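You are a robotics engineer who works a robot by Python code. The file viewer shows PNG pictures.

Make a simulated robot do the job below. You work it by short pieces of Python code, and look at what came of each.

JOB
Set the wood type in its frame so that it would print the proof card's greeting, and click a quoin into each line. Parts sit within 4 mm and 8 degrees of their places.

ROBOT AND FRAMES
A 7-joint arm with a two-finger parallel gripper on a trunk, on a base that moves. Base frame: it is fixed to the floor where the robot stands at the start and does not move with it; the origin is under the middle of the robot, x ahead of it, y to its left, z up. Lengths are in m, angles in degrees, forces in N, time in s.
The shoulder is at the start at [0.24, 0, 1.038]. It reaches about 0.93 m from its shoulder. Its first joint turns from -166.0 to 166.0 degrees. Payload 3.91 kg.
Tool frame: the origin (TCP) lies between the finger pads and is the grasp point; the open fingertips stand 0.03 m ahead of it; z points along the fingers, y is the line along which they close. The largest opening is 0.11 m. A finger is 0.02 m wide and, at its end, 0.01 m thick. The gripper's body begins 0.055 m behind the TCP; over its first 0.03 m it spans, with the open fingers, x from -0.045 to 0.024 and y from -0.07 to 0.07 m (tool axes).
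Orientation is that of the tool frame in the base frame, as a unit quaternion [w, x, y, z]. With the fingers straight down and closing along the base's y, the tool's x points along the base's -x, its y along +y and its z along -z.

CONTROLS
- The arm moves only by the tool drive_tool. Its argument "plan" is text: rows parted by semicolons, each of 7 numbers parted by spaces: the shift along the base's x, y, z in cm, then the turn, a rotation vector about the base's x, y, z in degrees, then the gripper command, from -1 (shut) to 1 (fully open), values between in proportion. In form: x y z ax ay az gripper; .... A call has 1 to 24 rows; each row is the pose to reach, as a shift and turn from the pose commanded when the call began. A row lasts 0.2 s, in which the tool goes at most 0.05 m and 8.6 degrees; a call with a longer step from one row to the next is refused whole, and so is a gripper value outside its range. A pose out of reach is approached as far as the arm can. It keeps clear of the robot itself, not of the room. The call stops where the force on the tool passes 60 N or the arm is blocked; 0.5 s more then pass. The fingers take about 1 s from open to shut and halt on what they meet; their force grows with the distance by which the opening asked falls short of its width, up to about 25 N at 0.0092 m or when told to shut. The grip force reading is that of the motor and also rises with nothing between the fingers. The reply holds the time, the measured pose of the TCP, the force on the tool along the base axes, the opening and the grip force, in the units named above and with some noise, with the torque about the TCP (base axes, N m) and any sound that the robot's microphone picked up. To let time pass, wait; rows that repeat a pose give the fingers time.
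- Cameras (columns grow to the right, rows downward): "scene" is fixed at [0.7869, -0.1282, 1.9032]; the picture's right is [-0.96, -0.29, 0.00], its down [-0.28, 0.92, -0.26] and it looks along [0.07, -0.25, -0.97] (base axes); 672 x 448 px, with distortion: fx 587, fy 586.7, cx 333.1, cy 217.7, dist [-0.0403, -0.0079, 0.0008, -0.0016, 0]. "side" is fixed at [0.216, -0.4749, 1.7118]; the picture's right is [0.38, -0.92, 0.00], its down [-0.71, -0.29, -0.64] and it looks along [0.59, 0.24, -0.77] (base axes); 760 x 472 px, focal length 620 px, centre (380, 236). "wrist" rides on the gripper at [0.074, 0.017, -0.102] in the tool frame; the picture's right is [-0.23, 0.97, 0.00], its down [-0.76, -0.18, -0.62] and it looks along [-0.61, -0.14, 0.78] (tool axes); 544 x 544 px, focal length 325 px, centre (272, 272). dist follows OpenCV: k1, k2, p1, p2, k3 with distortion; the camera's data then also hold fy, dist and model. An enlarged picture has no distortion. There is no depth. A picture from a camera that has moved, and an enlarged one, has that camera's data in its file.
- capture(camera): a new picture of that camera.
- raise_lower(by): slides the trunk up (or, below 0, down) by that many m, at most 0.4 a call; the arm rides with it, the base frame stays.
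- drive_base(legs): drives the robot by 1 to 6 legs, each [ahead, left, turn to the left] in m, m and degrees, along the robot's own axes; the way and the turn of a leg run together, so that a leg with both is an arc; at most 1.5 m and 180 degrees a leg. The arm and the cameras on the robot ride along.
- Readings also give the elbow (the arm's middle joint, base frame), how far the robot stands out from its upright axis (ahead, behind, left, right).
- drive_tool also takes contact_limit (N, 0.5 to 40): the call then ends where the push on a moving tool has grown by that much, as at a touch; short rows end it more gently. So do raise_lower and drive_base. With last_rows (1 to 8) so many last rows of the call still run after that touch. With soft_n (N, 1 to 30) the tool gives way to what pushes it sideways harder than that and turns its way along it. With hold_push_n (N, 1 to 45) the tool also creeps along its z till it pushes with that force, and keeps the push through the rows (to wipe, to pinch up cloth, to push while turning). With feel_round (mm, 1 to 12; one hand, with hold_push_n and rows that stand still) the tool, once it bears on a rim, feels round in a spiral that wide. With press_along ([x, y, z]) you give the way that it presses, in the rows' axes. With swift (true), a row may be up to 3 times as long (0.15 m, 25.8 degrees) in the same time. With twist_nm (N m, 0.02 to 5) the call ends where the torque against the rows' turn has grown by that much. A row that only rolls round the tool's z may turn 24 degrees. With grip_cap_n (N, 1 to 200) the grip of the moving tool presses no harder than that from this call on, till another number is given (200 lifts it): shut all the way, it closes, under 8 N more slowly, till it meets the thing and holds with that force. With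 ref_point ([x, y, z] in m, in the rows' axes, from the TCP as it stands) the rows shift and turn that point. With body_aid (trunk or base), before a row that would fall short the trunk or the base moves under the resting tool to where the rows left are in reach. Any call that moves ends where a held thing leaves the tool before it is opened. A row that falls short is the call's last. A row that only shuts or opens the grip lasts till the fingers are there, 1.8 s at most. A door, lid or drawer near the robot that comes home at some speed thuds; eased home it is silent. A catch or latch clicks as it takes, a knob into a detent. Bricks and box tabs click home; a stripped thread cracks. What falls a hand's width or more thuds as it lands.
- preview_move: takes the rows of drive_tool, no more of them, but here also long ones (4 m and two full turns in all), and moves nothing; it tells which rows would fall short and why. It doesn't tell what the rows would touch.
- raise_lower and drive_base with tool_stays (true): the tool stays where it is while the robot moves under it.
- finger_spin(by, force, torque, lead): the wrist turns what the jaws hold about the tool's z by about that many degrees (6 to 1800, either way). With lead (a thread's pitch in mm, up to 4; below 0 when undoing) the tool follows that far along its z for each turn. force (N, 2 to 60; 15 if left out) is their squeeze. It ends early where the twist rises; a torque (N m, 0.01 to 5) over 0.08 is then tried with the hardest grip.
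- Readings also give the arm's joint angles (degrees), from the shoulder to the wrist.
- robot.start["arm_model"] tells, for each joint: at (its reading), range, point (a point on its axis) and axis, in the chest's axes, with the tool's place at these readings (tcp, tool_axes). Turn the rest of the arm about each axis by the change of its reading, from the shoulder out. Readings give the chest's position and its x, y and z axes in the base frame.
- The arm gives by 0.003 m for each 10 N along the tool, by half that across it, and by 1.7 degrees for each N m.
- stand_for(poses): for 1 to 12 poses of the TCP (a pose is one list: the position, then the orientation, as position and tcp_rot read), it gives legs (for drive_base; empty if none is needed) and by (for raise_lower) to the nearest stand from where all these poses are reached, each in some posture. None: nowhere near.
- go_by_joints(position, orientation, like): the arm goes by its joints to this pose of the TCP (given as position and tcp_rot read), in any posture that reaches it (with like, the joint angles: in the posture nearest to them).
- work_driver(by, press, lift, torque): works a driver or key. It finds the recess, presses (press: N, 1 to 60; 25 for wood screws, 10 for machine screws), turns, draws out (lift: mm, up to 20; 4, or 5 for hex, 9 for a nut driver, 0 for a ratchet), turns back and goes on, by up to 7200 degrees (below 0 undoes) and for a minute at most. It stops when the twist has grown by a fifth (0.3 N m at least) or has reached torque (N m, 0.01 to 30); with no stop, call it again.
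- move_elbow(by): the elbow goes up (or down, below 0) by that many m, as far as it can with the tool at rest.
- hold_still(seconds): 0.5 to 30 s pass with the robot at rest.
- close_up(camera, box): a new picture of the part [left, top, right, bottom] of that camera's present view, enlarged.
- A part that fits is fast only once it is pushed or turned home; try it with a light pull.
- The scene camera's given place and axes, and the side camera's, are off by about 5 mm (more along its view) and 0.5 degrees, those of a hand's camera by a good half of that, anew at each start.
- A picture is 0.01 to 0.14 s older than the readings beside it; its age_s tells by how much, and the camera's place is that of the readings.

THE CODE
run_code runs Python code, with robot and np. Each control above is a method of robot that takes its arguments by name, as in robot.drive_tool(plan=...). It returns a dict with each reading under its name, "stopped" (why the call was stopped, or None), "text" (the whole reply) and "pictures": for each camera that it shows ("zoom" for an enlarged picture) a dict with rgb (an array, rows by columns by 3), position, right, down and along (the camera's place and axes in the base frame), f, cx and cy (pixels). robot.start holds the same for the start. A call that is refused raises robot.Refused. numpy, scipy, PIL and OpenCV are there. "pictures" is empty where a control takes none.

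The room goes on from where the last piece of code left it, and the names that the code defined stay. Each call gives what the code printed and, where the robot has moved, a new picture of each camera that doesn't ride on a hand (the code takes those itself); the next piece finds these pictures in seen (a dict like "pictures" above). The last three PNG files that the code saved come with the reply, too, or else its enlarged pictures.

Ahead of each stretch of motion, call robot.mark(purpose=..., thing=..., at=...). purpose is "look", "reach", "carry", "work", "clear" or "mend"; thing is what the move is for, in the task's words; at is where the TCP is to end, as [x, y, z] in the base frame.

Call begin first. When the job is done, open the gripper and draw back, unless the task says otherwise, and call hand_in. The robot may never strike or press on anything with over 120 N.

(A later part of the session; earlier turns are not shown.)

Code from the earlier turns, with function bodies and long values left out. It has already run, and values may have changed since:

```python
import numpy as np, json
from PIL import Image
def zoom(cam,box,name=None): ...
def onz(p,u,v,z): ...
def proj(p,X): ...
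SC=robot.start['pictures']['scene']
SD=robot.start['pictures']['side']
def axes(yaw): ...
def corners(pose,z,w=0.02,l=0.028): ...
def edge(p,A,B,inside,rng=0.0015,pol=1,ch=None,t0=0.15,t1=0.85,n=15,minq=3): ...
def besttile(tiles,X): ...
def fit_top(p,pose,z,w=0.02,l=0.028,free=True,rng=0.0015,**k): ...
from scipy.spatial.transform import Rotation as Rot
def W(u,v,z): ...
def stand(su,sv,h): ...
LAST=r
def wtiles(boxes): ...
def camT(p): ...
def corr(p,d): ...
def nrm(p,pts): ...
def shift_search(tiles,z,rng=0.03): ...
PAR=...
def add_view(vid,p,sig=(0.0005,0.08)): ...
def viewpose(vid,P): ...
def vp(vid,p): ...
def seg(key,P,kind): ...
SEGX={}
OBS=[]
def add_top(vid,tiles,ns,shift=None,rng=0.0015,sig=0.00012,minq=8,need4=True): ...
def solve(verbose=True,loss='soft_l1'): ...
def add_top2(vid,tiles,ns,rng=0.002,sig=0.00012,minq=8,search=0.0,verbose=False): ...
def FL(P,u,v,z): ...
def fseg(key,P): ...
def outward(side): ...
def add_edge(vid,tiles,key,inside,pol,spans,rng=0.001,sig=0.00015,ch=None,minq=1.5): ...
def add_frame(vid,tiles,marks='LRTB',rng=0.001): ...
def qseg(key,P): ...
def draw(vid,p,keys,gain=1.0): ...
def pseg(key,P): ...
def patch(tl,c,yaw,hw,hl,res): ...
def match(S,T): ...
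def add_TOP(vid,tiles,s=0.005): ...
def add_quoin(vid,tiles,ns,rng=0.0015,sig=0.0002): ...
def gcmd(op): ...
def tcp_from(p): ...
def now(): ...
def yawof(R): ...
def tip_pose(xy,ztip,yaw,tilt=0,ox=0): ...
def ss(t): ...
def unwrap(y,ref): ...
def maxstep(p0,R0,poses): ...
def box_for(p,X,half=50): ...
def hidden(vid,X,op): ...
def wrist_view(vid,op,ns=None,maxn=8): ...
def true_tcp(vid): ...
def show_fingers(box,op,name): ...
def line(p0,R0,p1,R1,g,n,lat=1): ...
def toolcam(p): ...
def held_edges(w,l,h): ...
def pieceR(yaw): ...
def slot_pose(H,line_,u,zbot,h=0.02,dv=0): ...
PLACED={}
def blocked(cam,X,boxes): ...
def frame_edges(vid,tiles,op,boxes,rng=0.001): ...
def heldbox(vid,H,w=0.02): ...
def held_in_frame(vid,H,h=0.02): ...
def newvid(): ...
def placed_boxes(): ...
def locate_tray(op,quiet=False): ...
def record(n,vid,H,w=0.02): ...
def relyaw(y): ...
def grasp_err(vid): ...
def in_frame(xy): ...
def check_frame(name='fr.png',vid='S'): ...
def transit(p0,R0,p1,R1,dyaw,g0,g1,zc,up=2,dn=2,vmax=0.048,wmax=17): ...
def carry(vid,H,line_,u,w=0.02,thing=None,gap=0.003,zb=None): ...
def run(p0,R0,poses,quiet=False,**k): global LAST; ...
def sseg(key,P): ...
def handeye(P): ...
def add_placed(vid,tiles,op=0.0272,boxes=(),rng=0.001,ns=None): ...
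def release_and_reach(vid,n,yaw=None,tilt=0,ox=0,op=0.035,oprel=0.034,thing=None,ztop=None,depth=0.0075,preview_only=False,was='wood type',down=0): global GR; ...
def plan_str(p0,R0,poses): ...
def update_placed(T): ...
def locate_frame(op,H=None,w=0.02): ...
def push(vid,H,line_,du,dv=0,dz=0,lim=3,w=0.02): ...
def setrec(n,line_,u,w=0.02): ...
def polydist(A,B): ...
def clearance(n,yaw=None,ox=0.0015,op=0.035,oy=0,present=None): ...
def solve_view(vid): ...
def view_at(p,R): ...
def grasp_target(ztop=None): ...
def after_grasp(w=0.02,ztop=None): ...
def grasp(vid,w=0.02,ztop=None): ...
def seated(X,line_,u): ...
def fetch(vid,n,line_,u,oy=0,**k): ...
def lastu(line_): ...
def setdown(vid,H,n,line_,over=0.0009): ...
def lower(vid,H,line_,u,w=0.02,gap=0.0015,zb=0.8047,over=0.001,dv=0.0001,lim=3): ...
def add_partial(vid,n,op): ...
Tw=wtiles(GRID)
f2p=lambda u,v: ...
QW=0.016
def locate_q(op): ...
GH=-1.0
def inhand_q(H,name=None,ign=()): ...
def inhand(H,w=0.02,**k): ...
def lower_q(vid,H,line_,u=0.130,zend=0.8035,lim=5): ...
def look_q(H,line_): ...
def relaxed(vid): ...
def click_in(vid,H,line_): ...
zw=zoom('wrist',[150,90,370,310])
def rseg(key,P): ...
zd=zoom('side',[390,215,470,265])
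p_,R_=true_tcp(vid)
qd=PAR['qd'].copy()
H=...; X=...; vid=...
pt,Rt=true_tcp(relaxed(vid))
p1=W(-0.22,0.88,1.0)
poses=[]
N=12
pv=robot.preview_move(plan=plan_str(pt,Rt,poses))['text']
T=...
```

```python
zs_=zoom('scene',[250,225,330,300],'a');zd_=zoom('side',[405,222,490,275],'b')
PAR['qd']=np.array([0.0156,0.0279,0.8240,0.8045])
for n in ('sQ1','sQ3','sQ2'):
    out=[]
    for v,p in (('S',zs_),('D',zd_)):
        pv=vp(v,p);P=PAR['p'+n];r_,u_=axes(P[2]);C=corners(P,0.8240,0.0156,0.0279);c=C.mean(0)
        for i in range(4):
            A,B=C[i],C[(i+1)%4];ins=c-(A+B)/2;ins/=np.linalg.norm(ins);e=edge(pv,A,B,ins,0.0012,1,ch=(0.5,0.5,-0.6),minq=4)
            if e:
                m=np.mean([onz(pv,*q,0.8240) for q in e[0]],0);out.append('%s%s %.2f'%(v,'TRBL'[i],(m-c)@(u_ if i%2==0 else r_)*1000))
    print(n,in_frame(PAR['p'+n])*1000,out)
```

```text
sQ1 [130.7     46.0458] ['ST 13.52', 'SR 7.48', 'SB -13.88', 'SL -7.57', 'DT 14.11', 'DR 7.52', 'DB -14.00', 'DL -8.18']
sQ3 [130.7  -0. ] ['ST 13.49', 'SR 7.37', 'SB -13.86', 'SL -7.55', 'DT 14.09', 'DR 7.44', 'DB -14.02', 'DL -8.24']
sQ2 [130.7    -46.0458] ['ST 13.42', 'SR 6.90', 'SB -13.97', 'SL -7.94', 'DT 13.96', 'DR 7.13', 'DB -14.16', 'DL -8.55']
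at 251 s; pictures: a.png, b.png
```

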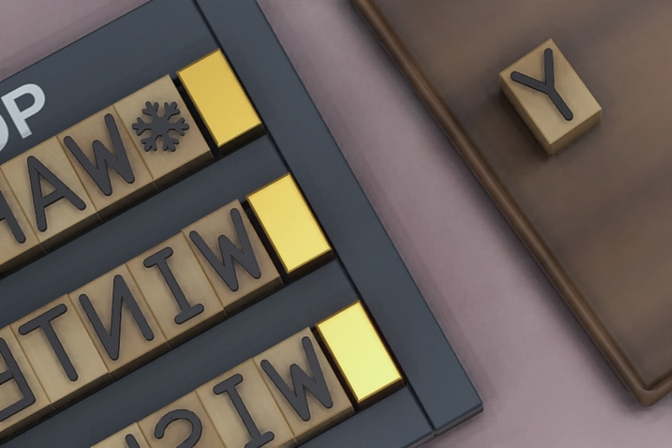

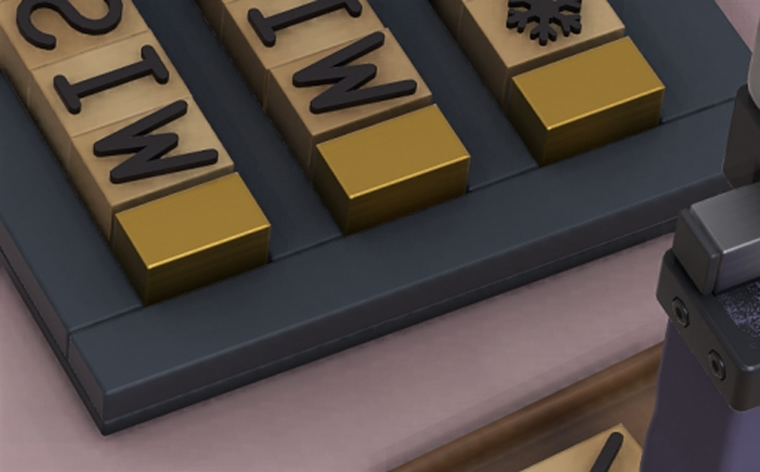

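```python
rF,uF=axes(PAR['fpose'][2]);PAR['fpose'][:2]-=0.00019*rF[:2];update_placed(T)
for n,l,u_ in (('sQ1',0,0.13084),('sQ3',1,0.1308),('sQ2',2,0.1304)): PAR['p'+n][:2]=FL(PAR,u_,PAR['fd'][1]*(1-l),0)[:2]
p0,R0=now();p0=p0-R0@PAR['foff']
P=PAR['psQ2'];GR=dict(n='sQ2',dyaw=0,tilt=0,ox=0.003,op=0.0325,depth=0.007,oy=0)
p1,R1=tip_pose(P,0.824+0.012,P[2],0,0.003);rv=Rot.from_matrix(R1@R0.T).as_rotvec();N=11;poses=[]
for i in range(1,N+1):
    s=ss(i/(N-2));p=p0+(p1-p0)*s;p[2]=p0[2]+(p1[2]-p0[2])*ss((i-1)/(N-1));poses.append((p,Rot.from_rotvec(rv*s).as_matrix()@R0,gcmd(0.0325)))
robot.mark(purpose='mend',thing='quoin',at=[float(x) for x in p1-[0,0,0.019]])
r=run(p0,R0,poses)
_frame_edges=frame_edges
def frame_edges(vid,tiles,op,boxes,rng=0.001):
    k=_frame_edges(vid,tiles,op,boxes,rng);cam=viewpose(vid,PAR)[1]
    key=('f','railfoot');A,B=fseg2(key,PAR)
    sp=[(a,a+0.15) for a in np.arange(0.03,0.8,0.16) if not any(hidden(vid,A+(B-A)*t,op+0.002) for t in (a,a+0.07,a+0.15))]
    k+=add_edge(vid,tiles,key,-outward('R'),-1,sp,rng,sig=0.0003,minq=6)
    key=('f','out','B');k+=add_edge(vid,tiles,key,-outward('B'),-1,[(0.88,0.98)],rng,sig=0.0003,minq=6)
    return k
_fseg=fseg
FOOT=[0.1572,0.7995]
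def fseg2(key,P):
    if key[1]=='railfoot': return FL(P,FOOT[0],-0.078,FOOT[1]),FL(P,FOOT[0],0.0877,FOOT[1])
    return _fseg(key,P)
SEGX['f']=fseg2
# calibrate the foot line of the end rail from the well-fixed view taken at the last W
v85='85';tl85=[vp(v85,t) for t in Tw];us=[]
for a in (0.05,0.25,0.45):
    A,B=FL(PAR,FOOT[0]+0.00019,-0.078+0.165*a,FOOT[1]),FL(PAR,FOOT[0]+0.00019,-0.078+0.165*(a+0.15),FOOT[1]);p,_=besttile(tl85,(A+B)/2)
    e=edge(p,A,B,-rF,0.002,-1,t0=0,t1=1,minq=6)
    if e: us.append(np.mean([in_frame(onz(p,*q,FOOT[1]))[0] for q in e[0]])-0.00019)
print(us);FOOT[0]=float(np.mean(us))
vid,Tq=locate_frame(0.0325);print([o[1] for o in OBS if o[0]==vid]);grasp_err(vid)
draw(vid,zoom('wrist',[170,90,370,290]),[('rail','in'),('f','railfoot'),('f','out','B')]+[('q',n,i,'t') for n in('sQ2','sQ3') for i in range(4)],1.4).save('a.png')
```

```text
t 253.3 stop None F [-0.1 -0.9 -0.5] open 0.0327 grip 0.0 q [-82.  94.  86. 107.  85.  92.  90.] elbow [-0.39  0.48  1.05]
[np.float64(0.15651635468451874), np.float64(0.1565409667681177)]
  view 106 TOP 0 15 0.3 [-0.16 -0.07  1.38] [-0.01 -0.07 -0.12]
[('f', 'out', 'T'), ('f', 'out', 'T'), ('f', 'railfoot'), ('f', 'railfoot'), ('f', 'railfoot'), ('f', 'railfoot'), ('f', 'railfoot'), ('f', 'out', 'B'), ('stop', 'sW1', 2), ('stop', 'sX1', 0), ('stop', 'sX1', 2), ('stop', 'sI1', 0), ('stop', 'sI1', 2), ('stop', 'sW2', 0), ('stop', 'sW2', 2)]
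tip from piece (right,up,z) mm [-0.05 -0.14 12.69] yaw 0.0
at 253 s; pictures: scene, side, a.png
```

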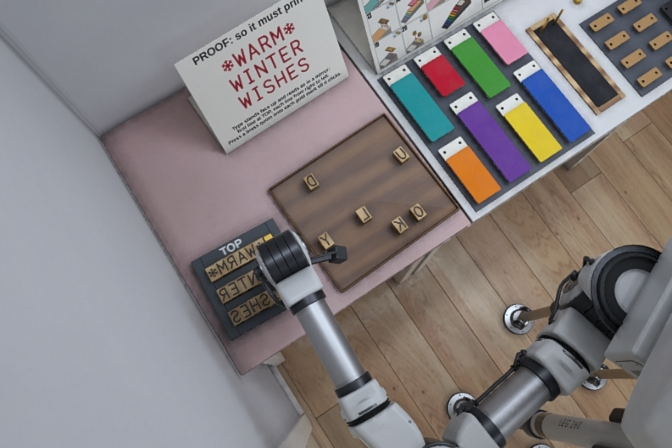

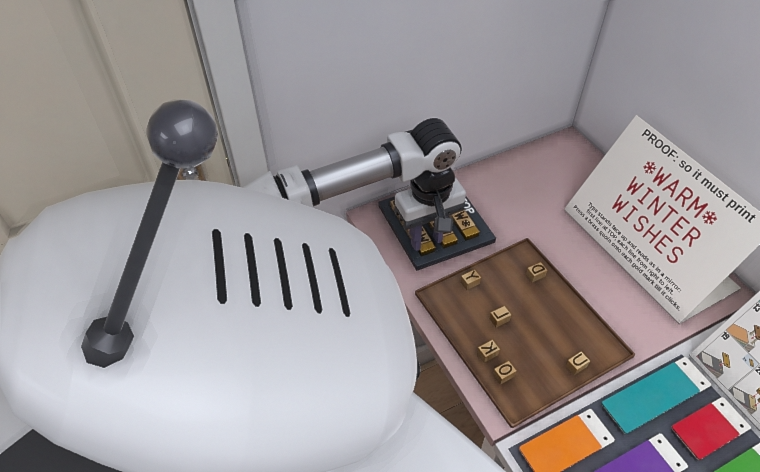

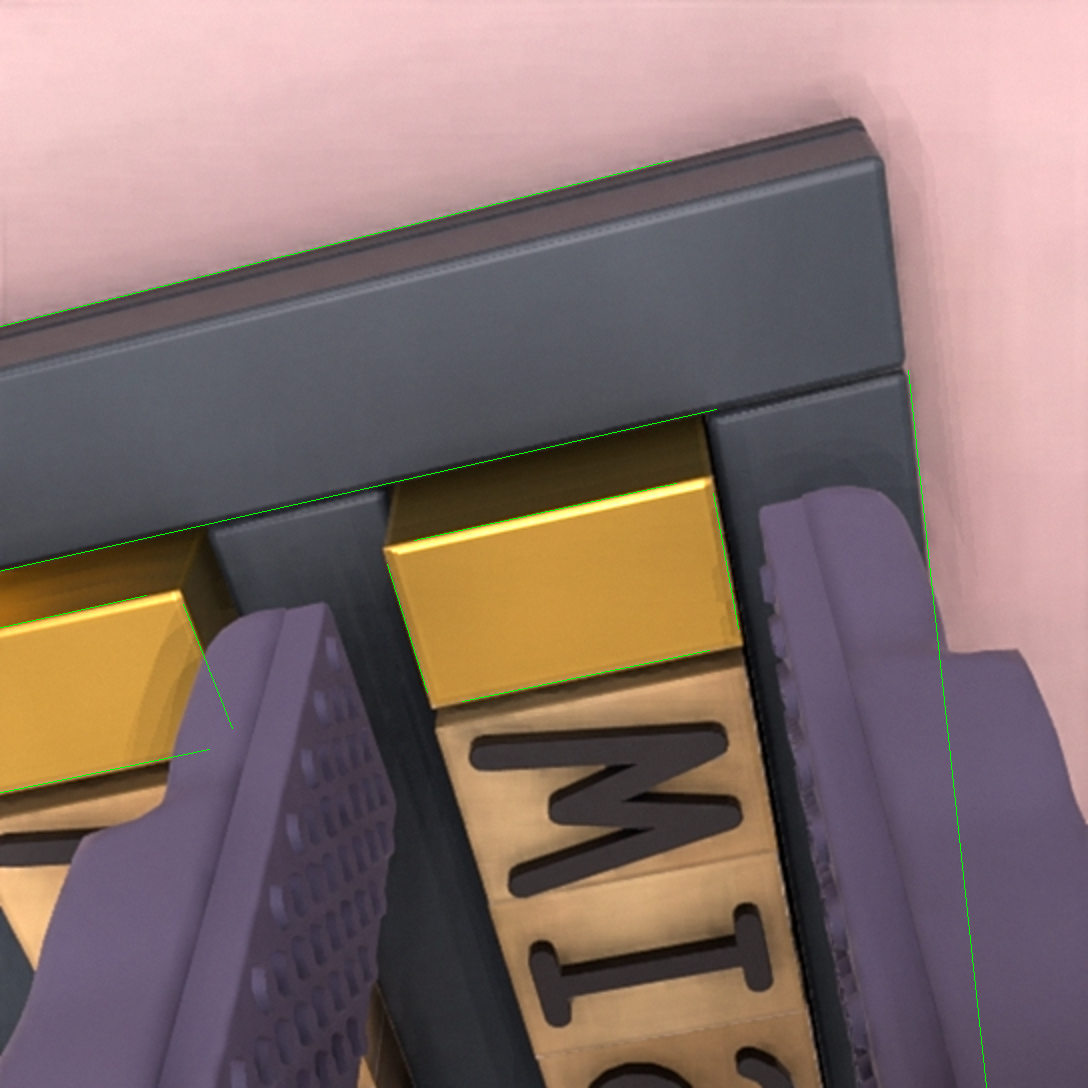

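```python
vid,H=grasp(vid,w=QW,ztop=0.824)
if vid:
    print(LAST['text'].split('\n')[-1])
    del PLACED['sQ2']
    v,_=locate_frame(0.0272,H,QW);pt,Rt=true_tcp(v)
    H=(Rt.T@pieceR(PAR['fpose'][2]),Rt.T@(np.r_[PAR['psQ2'][:2],0.824]-pt));H[1][1]=-0.00013;print('in hand from the scene',H[1]*1000)
    r=run(pt,Rt,[(pt+[0,0,d],Rt,GH) for d in (0.003,0.007,0.011,0.014)],contact_limit=3)
    vid,_=locate_frame(0.0272,H,QW);print(held_in_frame(vid,H));inhand(H,w=QW,name='a.png');zoom('side',[390,215,470,265],'w2')
```

```text
t 255.2 stop None F [-0.7 -0.8  0. ] open 0.027 grip 25.2 q [-82.  93.  88. 107.  87.  91.  89.] elbow [-0.39  0.48  1.04]
  grasp err [ 0.  0. -0.]
quoin in hand [-3.39 -0.09 22.63] dims [15.23 27.88 18.49] [('tr', 114), ('tl', 40), ('v1', 6), ('v2', 13)] res 1.2
chest axes: [[0.9468, -0.3218, 0.0], [0.3218, 0.9468, 0.0], [0.0, 0.0, 1.0]]
  view 108 TOP 0 9 0.19 [-0.82 -0.15  1.3 ] [-0.01 -0.06 -0.09]
in hand from the scene [-3.3018 -0.13   23.1917]
t 256.6 stop None F [-0.  -0.4 -0.1] open 0.0269 grip 25.0 q [-82.  94.  87. 107.  86.  92.  89.] elbow [-0.39  0.48  1.05]
  view 109 TOP 0 10 0.37 [ 0.47 -1.57  1.43] [ 0.07  0.05 -0.11]
(array([ 0.1306, -0.0452,  0.8173]), array([-0.074 ,  0.0745, -0.0226]))
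quoin in hand [-3.28 -0.18 22.41] dims [15.2  27.91 17.37] [('tr', 109), ('tl', 50), ('br', 6), ('v1', 23), ('v2', 25)] res 0.6
at 257 s; pictures: scene, side, h.png, a.png, w2.png
```

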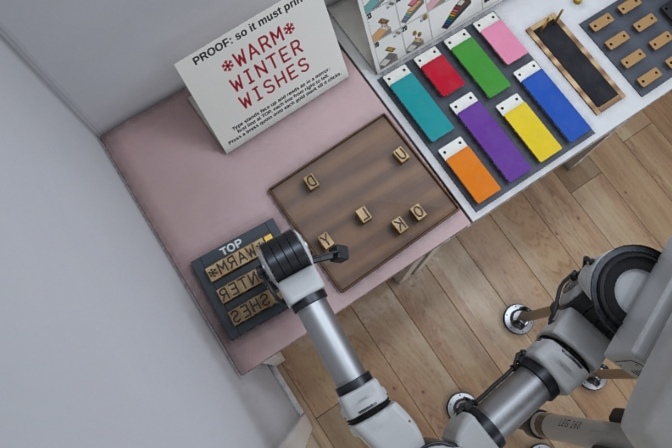

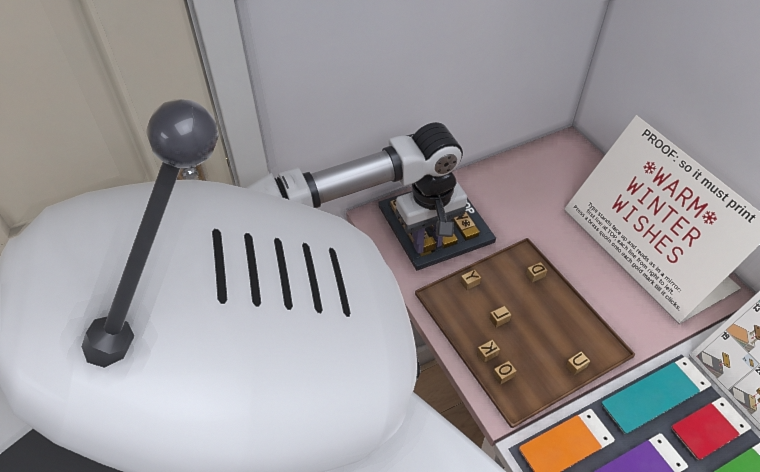

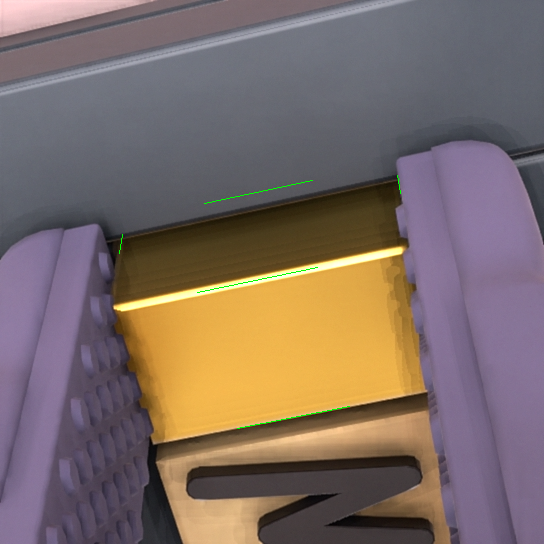

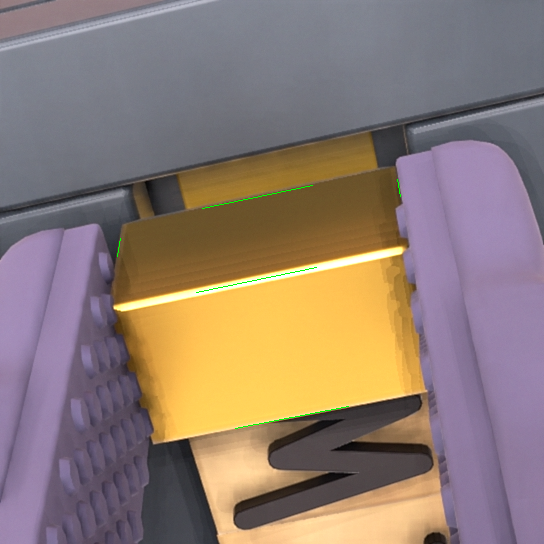

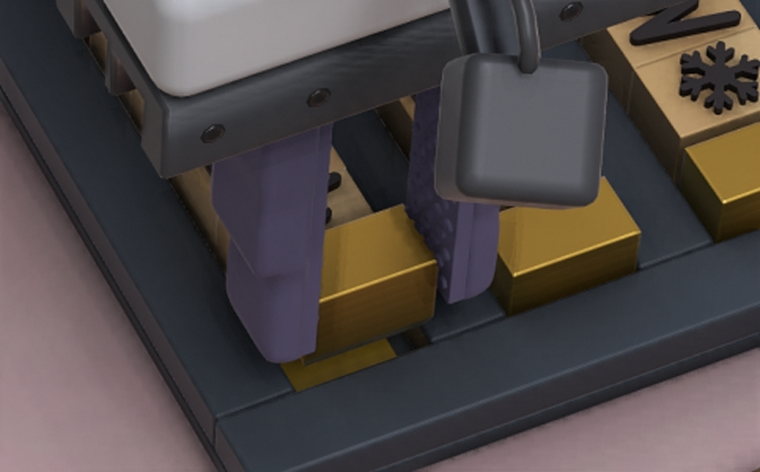

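```python
pt,Rt=true_tcp(vid);rF,uF=axes(PAR['fpose'][2]);s=rF*0.0003-uF*0.0003
robot.mark(purpose='mend',thing='quoin',at=[float(x) for x in pt-[0,0,0.0135]])
r=run(pt,Rt,[(pt+s-[0,0,d],Rt,GH) for d in (0.002,0.006,0.010,0.013,0.015,0.017,0.0185)],contact_limit=14)
print(r['ft_force'],r['moment'])
vid,_=locate_frame(0.0272,H,QW);print(held_in_frame(vid,H));zoom('side',[390,215,470,265],'w2')
```

```text
t 258.1 stop None F [-0.3  0.4  8.6] open 0.0269 grip 24.8 q [-82.  93.  88. 108.  87.  91.  89.] elbow [-0.39  0.48  1.04]
    ['heard: snap']
[0.5, -0.1, 8.6] [-0.02, 0.11, 0.0]
  view 110 TOP 0 8 0.15 [ 0.19 -0.18  0.27] [-0.01  0.   -0.1 ]
(array([ 0.1308, -0.0462,  0.8043]), array([-0.0181,  0.1188, -0.0063]))
at 258 s; pictures: scene, side, w2.png
```

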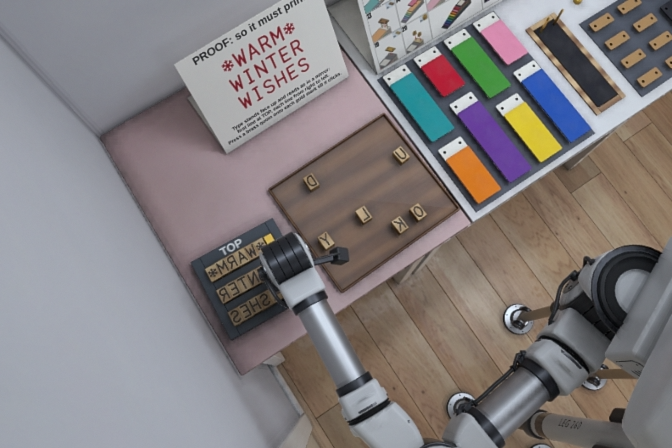

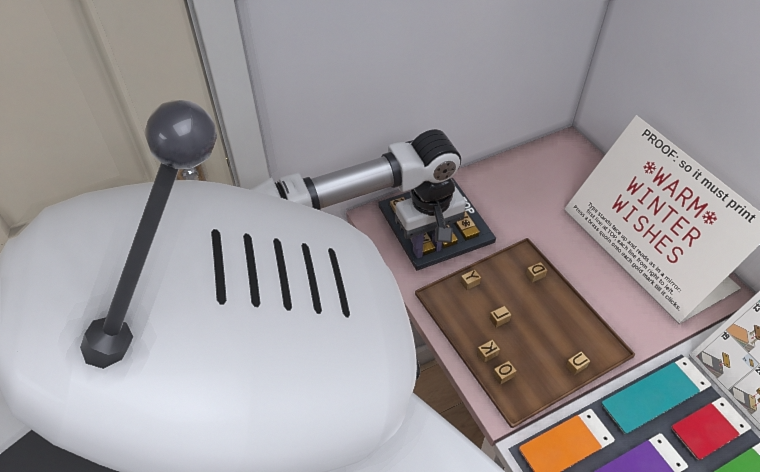

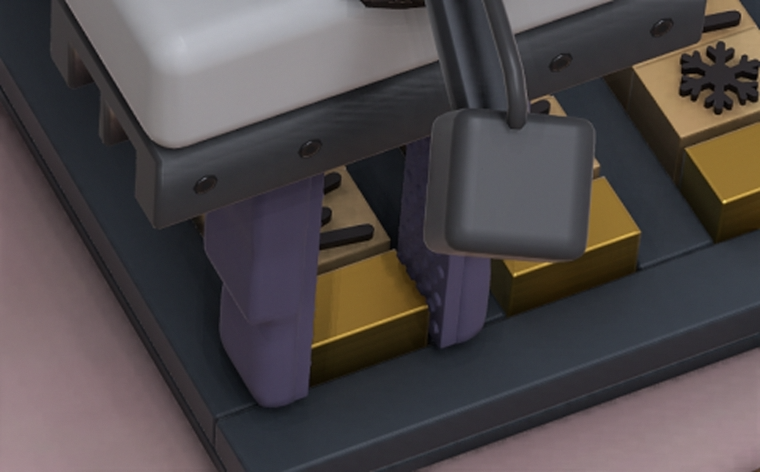

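```python
pt,Rt=true_tcp(vid)
robot.mark(purpose='work',thing='quoin',at=[float(x) for x in pt])
r=run(pt,Rt,[(pt+[0,0,d],Rt,GH) for d in (0.0025,0.0046,0.0055)])
print(r['ft_force'],r['moment'])
vid,_=locate_frame(0.0272,H,QW);print(held_in_frame(vid,H))
```

```text
t 258.9 stop None F [-3.6 -0.1  0.1] open 0.0269 grip 25.4 q [-82.  93.  88. 108.  87.  91.  89.] elbow [-0.39  0.48  1.04]
[2.4, 2.7, 0.1] [-0.05, 0.07, -0.1]
  view 111 TOP 0 8 0.14 [ 0.2  -0.21  0.29] [-0.    0.   -0.08]
(array([ 0.1308, -0.0462,  0.8043]), array([-0.0834,  0.1505,  0.0084]))
at 259 s; pictures: scene, side, 1115_zoom.png, 1116_zoom.png, 1117_zoom.png
```

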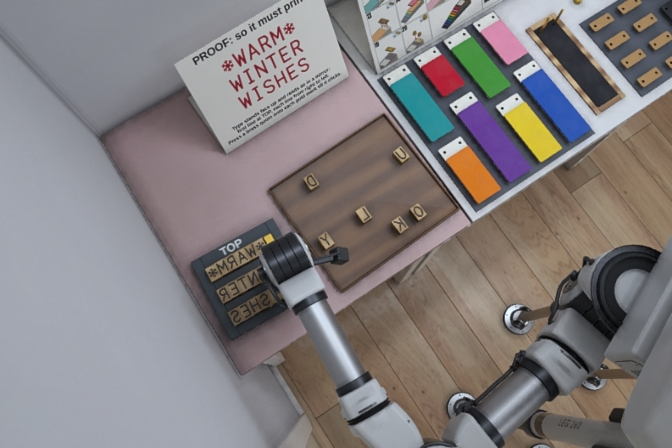

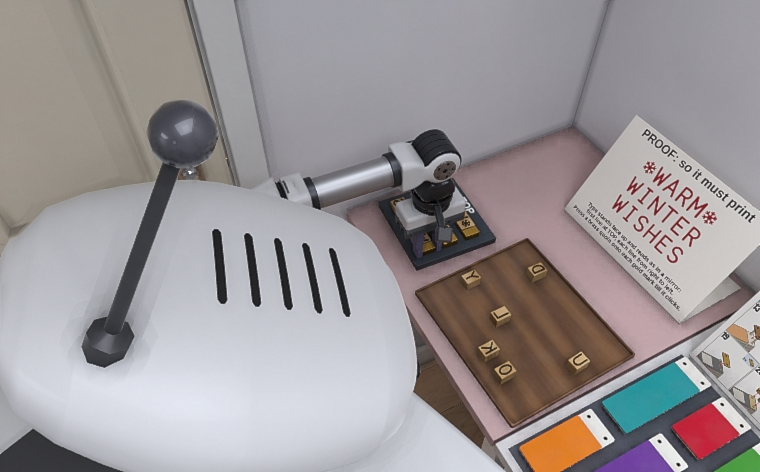

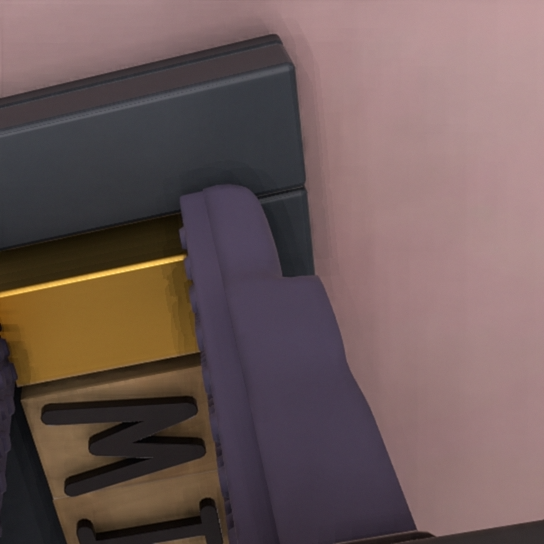

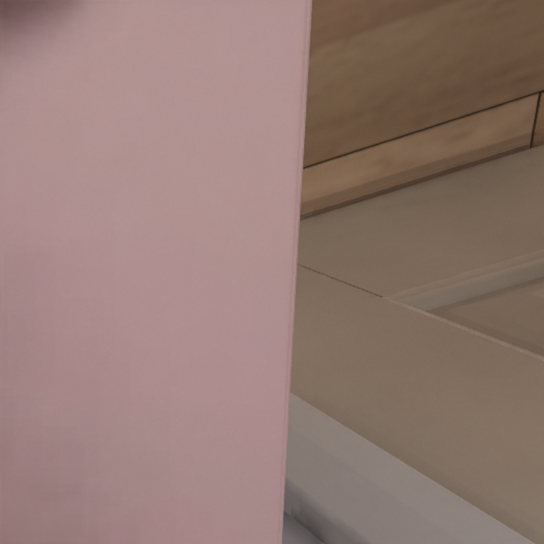

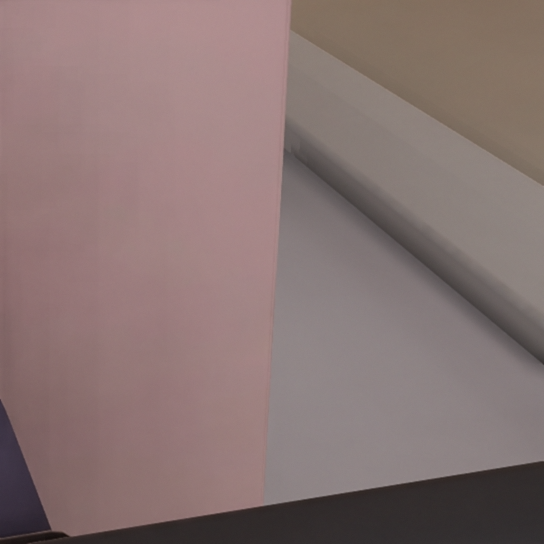

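```python
pt,Rt=true_tcp(vid)
r=run(pt,Rt,[(pt-rF*0.0005+[0,0,d],Rt,GH) for d in (0.0007,0.0014)])
print(r['ft_force'],r['moment'])
vid,_=locate_frame(0.0272,H,QW);print(held_in_frame(vid,H));zoom('side',[390,215,470,265],'w2')
```

```text
t 259.5 stop None F [-0.6 -0.3 -4. ] open 0.0269 grip 24.8 q [-82.  93.  88. 108.  87.  91.  89.] elbow [-0.39  0.48  1.04]
[0.2, 0.6, -4.0] [0.03, -0.01, 0.0]
  view 112 TOP 0 8 0.15 [ 0.13 -0.16  0.29] [-0.01  0.   -0.1 ]
(array([ 0.1308, -0.0462,  0.8043]), array([-0.0948,  0.0617, -0.0077]))
at 260 s; pictures: scene, side, w2.png
```

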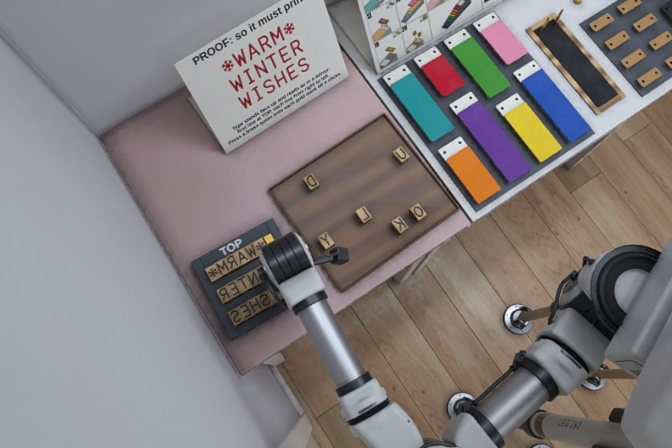

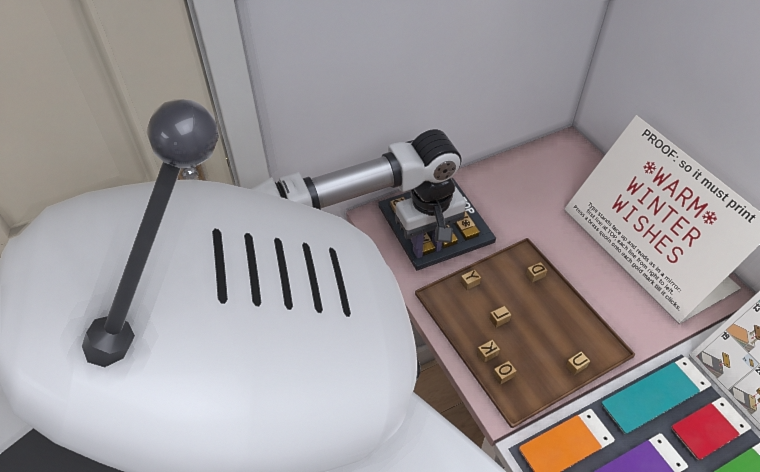

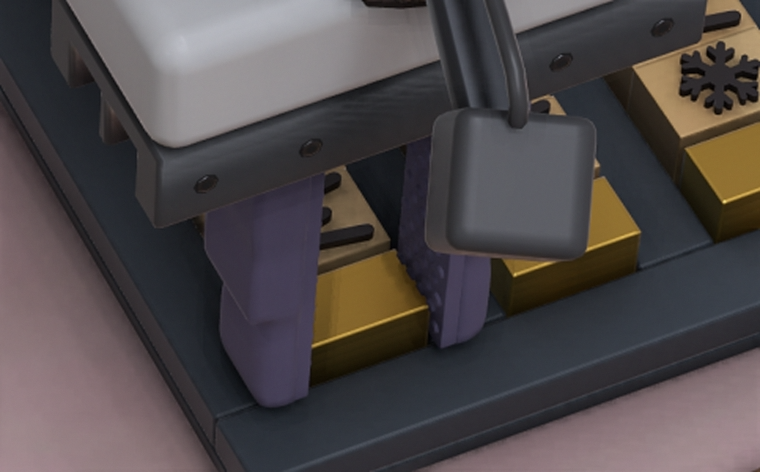

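```python
pt,Rt=true_tcp(vid);p2=pt-[0,0,0.0017];p1=W(-0.22,0.88,1.0)
robot.mark(purpose='clear',thing='quoin',at=[float(x) for x in p1])
r=run(pt,Rt,[(p2,Rt,GH),(p2,Rt,gcmd(0.0325))])
if 'heard' not in r['text']:
    poses=[];N=12
    for i in range(1,N+1):
        p=pt+(p1-pt)*ss((i-2)/(N-2));p[2]=pt[2]+(p1[2]-pt[2])*ss(i/9);poses.append((p,Rt,gcmd(0.0325) if i<=3 else 1))
    r=run(pt,Rt,poses);T=check_frame()
    zs_=zoom('scene',[250,225,330,300]);zd_=zoom('side',[405,222,490,275],'b')
    for n,l in (('1',0),('2',1),('3',2)):
        out=[];P=np.r_[FL(PAR,0.1308,PAR['fd'][1]*(1-l),0)[:2],PAR['fpose'][2]]
        for v,p in (('S',zs_),('D',zd_)):
            pv=vp(v,p);r_,u_=axes(P[2]);C=corners(P,0.8240,0.0156,0.0279);c=C.mean(0)
            for i in range(4):
                A,B=C[i],C[(i+1)%4];ins=c-(A+B)/2;ins/=np.linalg.norm(ins);e=edge(pv,A,B,ins,0.0012,1,ch=(0.5,0.5,-0.6),minq=4)
                if e:
                    m=np.mean([onz(pv,*q,0.8240) for q in e[0]],0);out.append('%s%s %.2f'%(v,'TRBL'[i],(m-c)@(u_ if i%2==0 else r_)*1000))
        print('quoin',n,out)
    # spare letters: still where they were?
    for n in ('D','U','L','Y','K','O'):
        X=np.r_[PAR['p'+n][:2],PAR['zt'][0]];best=None
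        for v,cam,p0_ in (('S','scene',SC),('D','side',SD)):
            q=proj(vp(v,p0_),X)[0];p=vp(v,zoom(cam,[q[0]-56,q[1]-37,q[0]+56,q[1]+37]));x,k,e=fit_top(p,PAR['p'+n],X[2],free=False,minq=8)
            if k==4 and (best is None or e<best[0]): best=(e,v,(x[:2]-X[:2])*1000,x[2]-PAR['p'+n][2])
        print(n,best)
    zoom('scene',[160,0,480,350],'c')
```

```text
t 260.6 stop None F [-0.2 -0.4  0.4] open 0.0328 grip 0.0 q [-82.  93.  88. 107.  87.  91.  89.] elbow [-0.39  0.48  1.04]
t 263.4 stop None F [ 0.3 -0.3  0.3] open 0.1094 grip 0.1 q [-69. 108.  71. 121.  65.  96.  58.] elbow [-0.38  0.56  1.15]
TOP shift mm [0.01 0.  ] 0.99
X2 u10.2 v-0.3 a0.0 (4,0.1) | M u30.1 v0.6 a-0.4 (3,0.0) | R2 u50.5 v0.6 a-0.1 (4,0.4) | A u70.5 v0.5 a-0.1 (4,0.3) | W1 u90.5 v0.5 a-0.1 (4,0.4) | X1 u110.7 v0.5 a0.1 (4,0.3) | R1 u10.1 v-0.2 a-0.3 (4,0.1) | E1 u30.4 v0.5 a-0.2 (4,0.3) | T u50.4 v0.4 a-0.1 (4,0.4) | N u70.5 v-0.1 a0.1 (4,0.4) | I2 u90.5 v-0.2 a0.0 (4,0.3) | W3 u110.6 v0.5 a-0.0 (4,0.3) | S2 u10.0 v-0.3 a0.1 (4,0.1) | E2 u30.4 v-0.2 a0.0 (4,0.3) | H u50.5 v0.5 a-0.1 (4,0.3) | S1 u70.5 v0.2 a0.0 (4,0.4) | I1 u90.5 v0.4 a-0.1 (4,0.3) | W2 u110.7 v0.2 a-0.1 (4,0.3) | 
quoin 1 ['ST 13.51', 'SR 7.59', 'SB -13.89', 'SL -7.46', 'DT 14.11', 'DR 7.62', 'DB -14.00', 'DL -8.05']
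quoin 2 ['ST 13.49', 'SR 7.47', 'SB -13.86', 'SL -7.44', 'DT 14.09', 'DR 7.55', 'DB -14.02', 'DL -8.13']
quoin 3 ['ST 13.51', 'SR 7.37', 'SB -13.89', 'SL -7.50', 'DT 14.07', 'DR 7.50', 'DB -14.04', 'DL -8.19']
D (np.float64(0.10362026007922828), 'D', array([-0.0059, -0.0959]), np.float64(-0.0005995083847594174))
U (np.float64(0.07284817734929055), 'D', array([-0.0401,  0.0029]), np.float64(-1.3659819551037344e-05))
L (np.float64(0.03486025894254832), 'S', array([-0.0326,  0.0483]), np.float64(-0.07674268668487372))
Y (np.float64(0.06885695326354718), 'S', array([0.0031, 0.0181]), np.float64(-5.8082859538899356e-05))
K (np.float64(0.07498555635204276), 'D', array([-0.0246,  0.0376]), np.float64(-0.10894077293779958))
O (np.float64(0.09725465882563562), 'D', array([-0.0154, -0.0273]), np.float64(0.007568938776451262))
at 263 s; pictures: scene, side, fr.png, b.png, c.png
```

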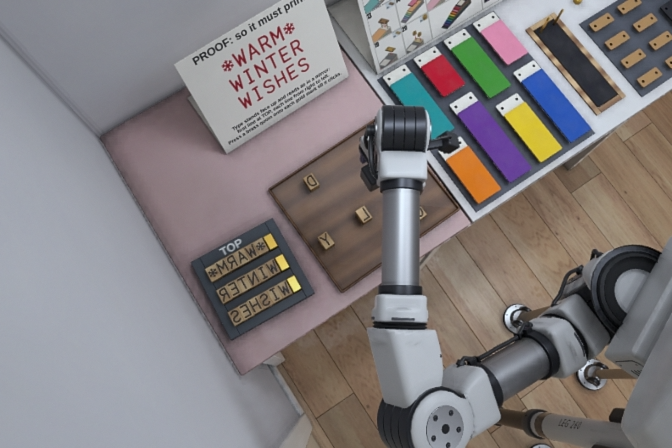

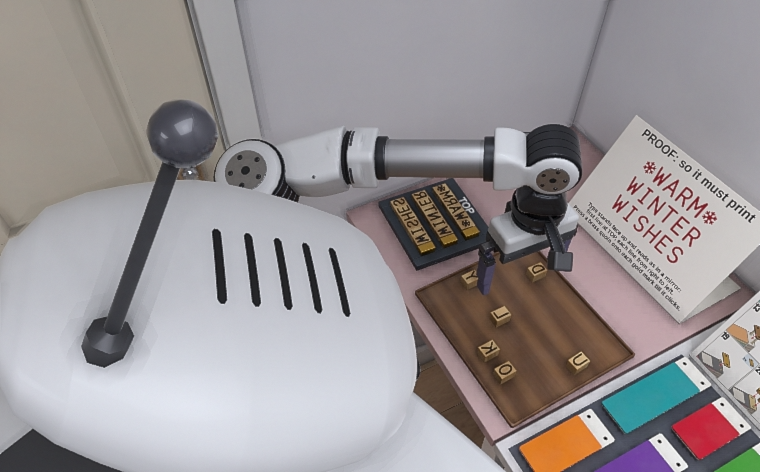

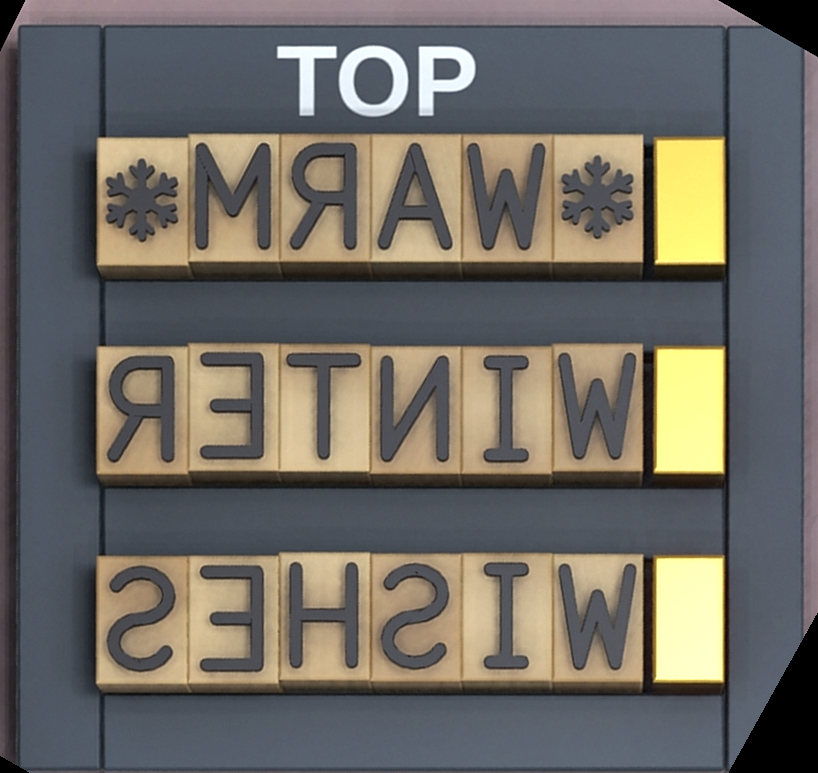

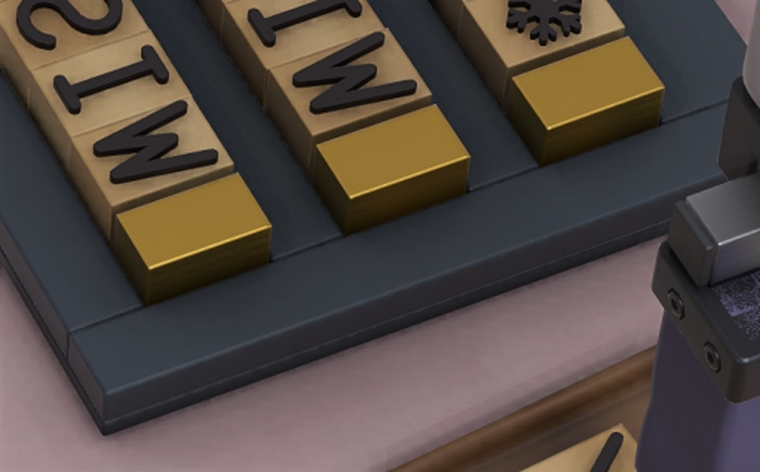

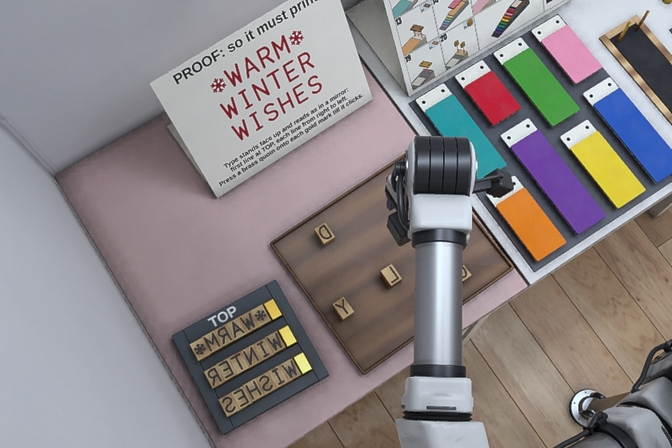

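Request:
hand_in()

```text
Handed in.
```

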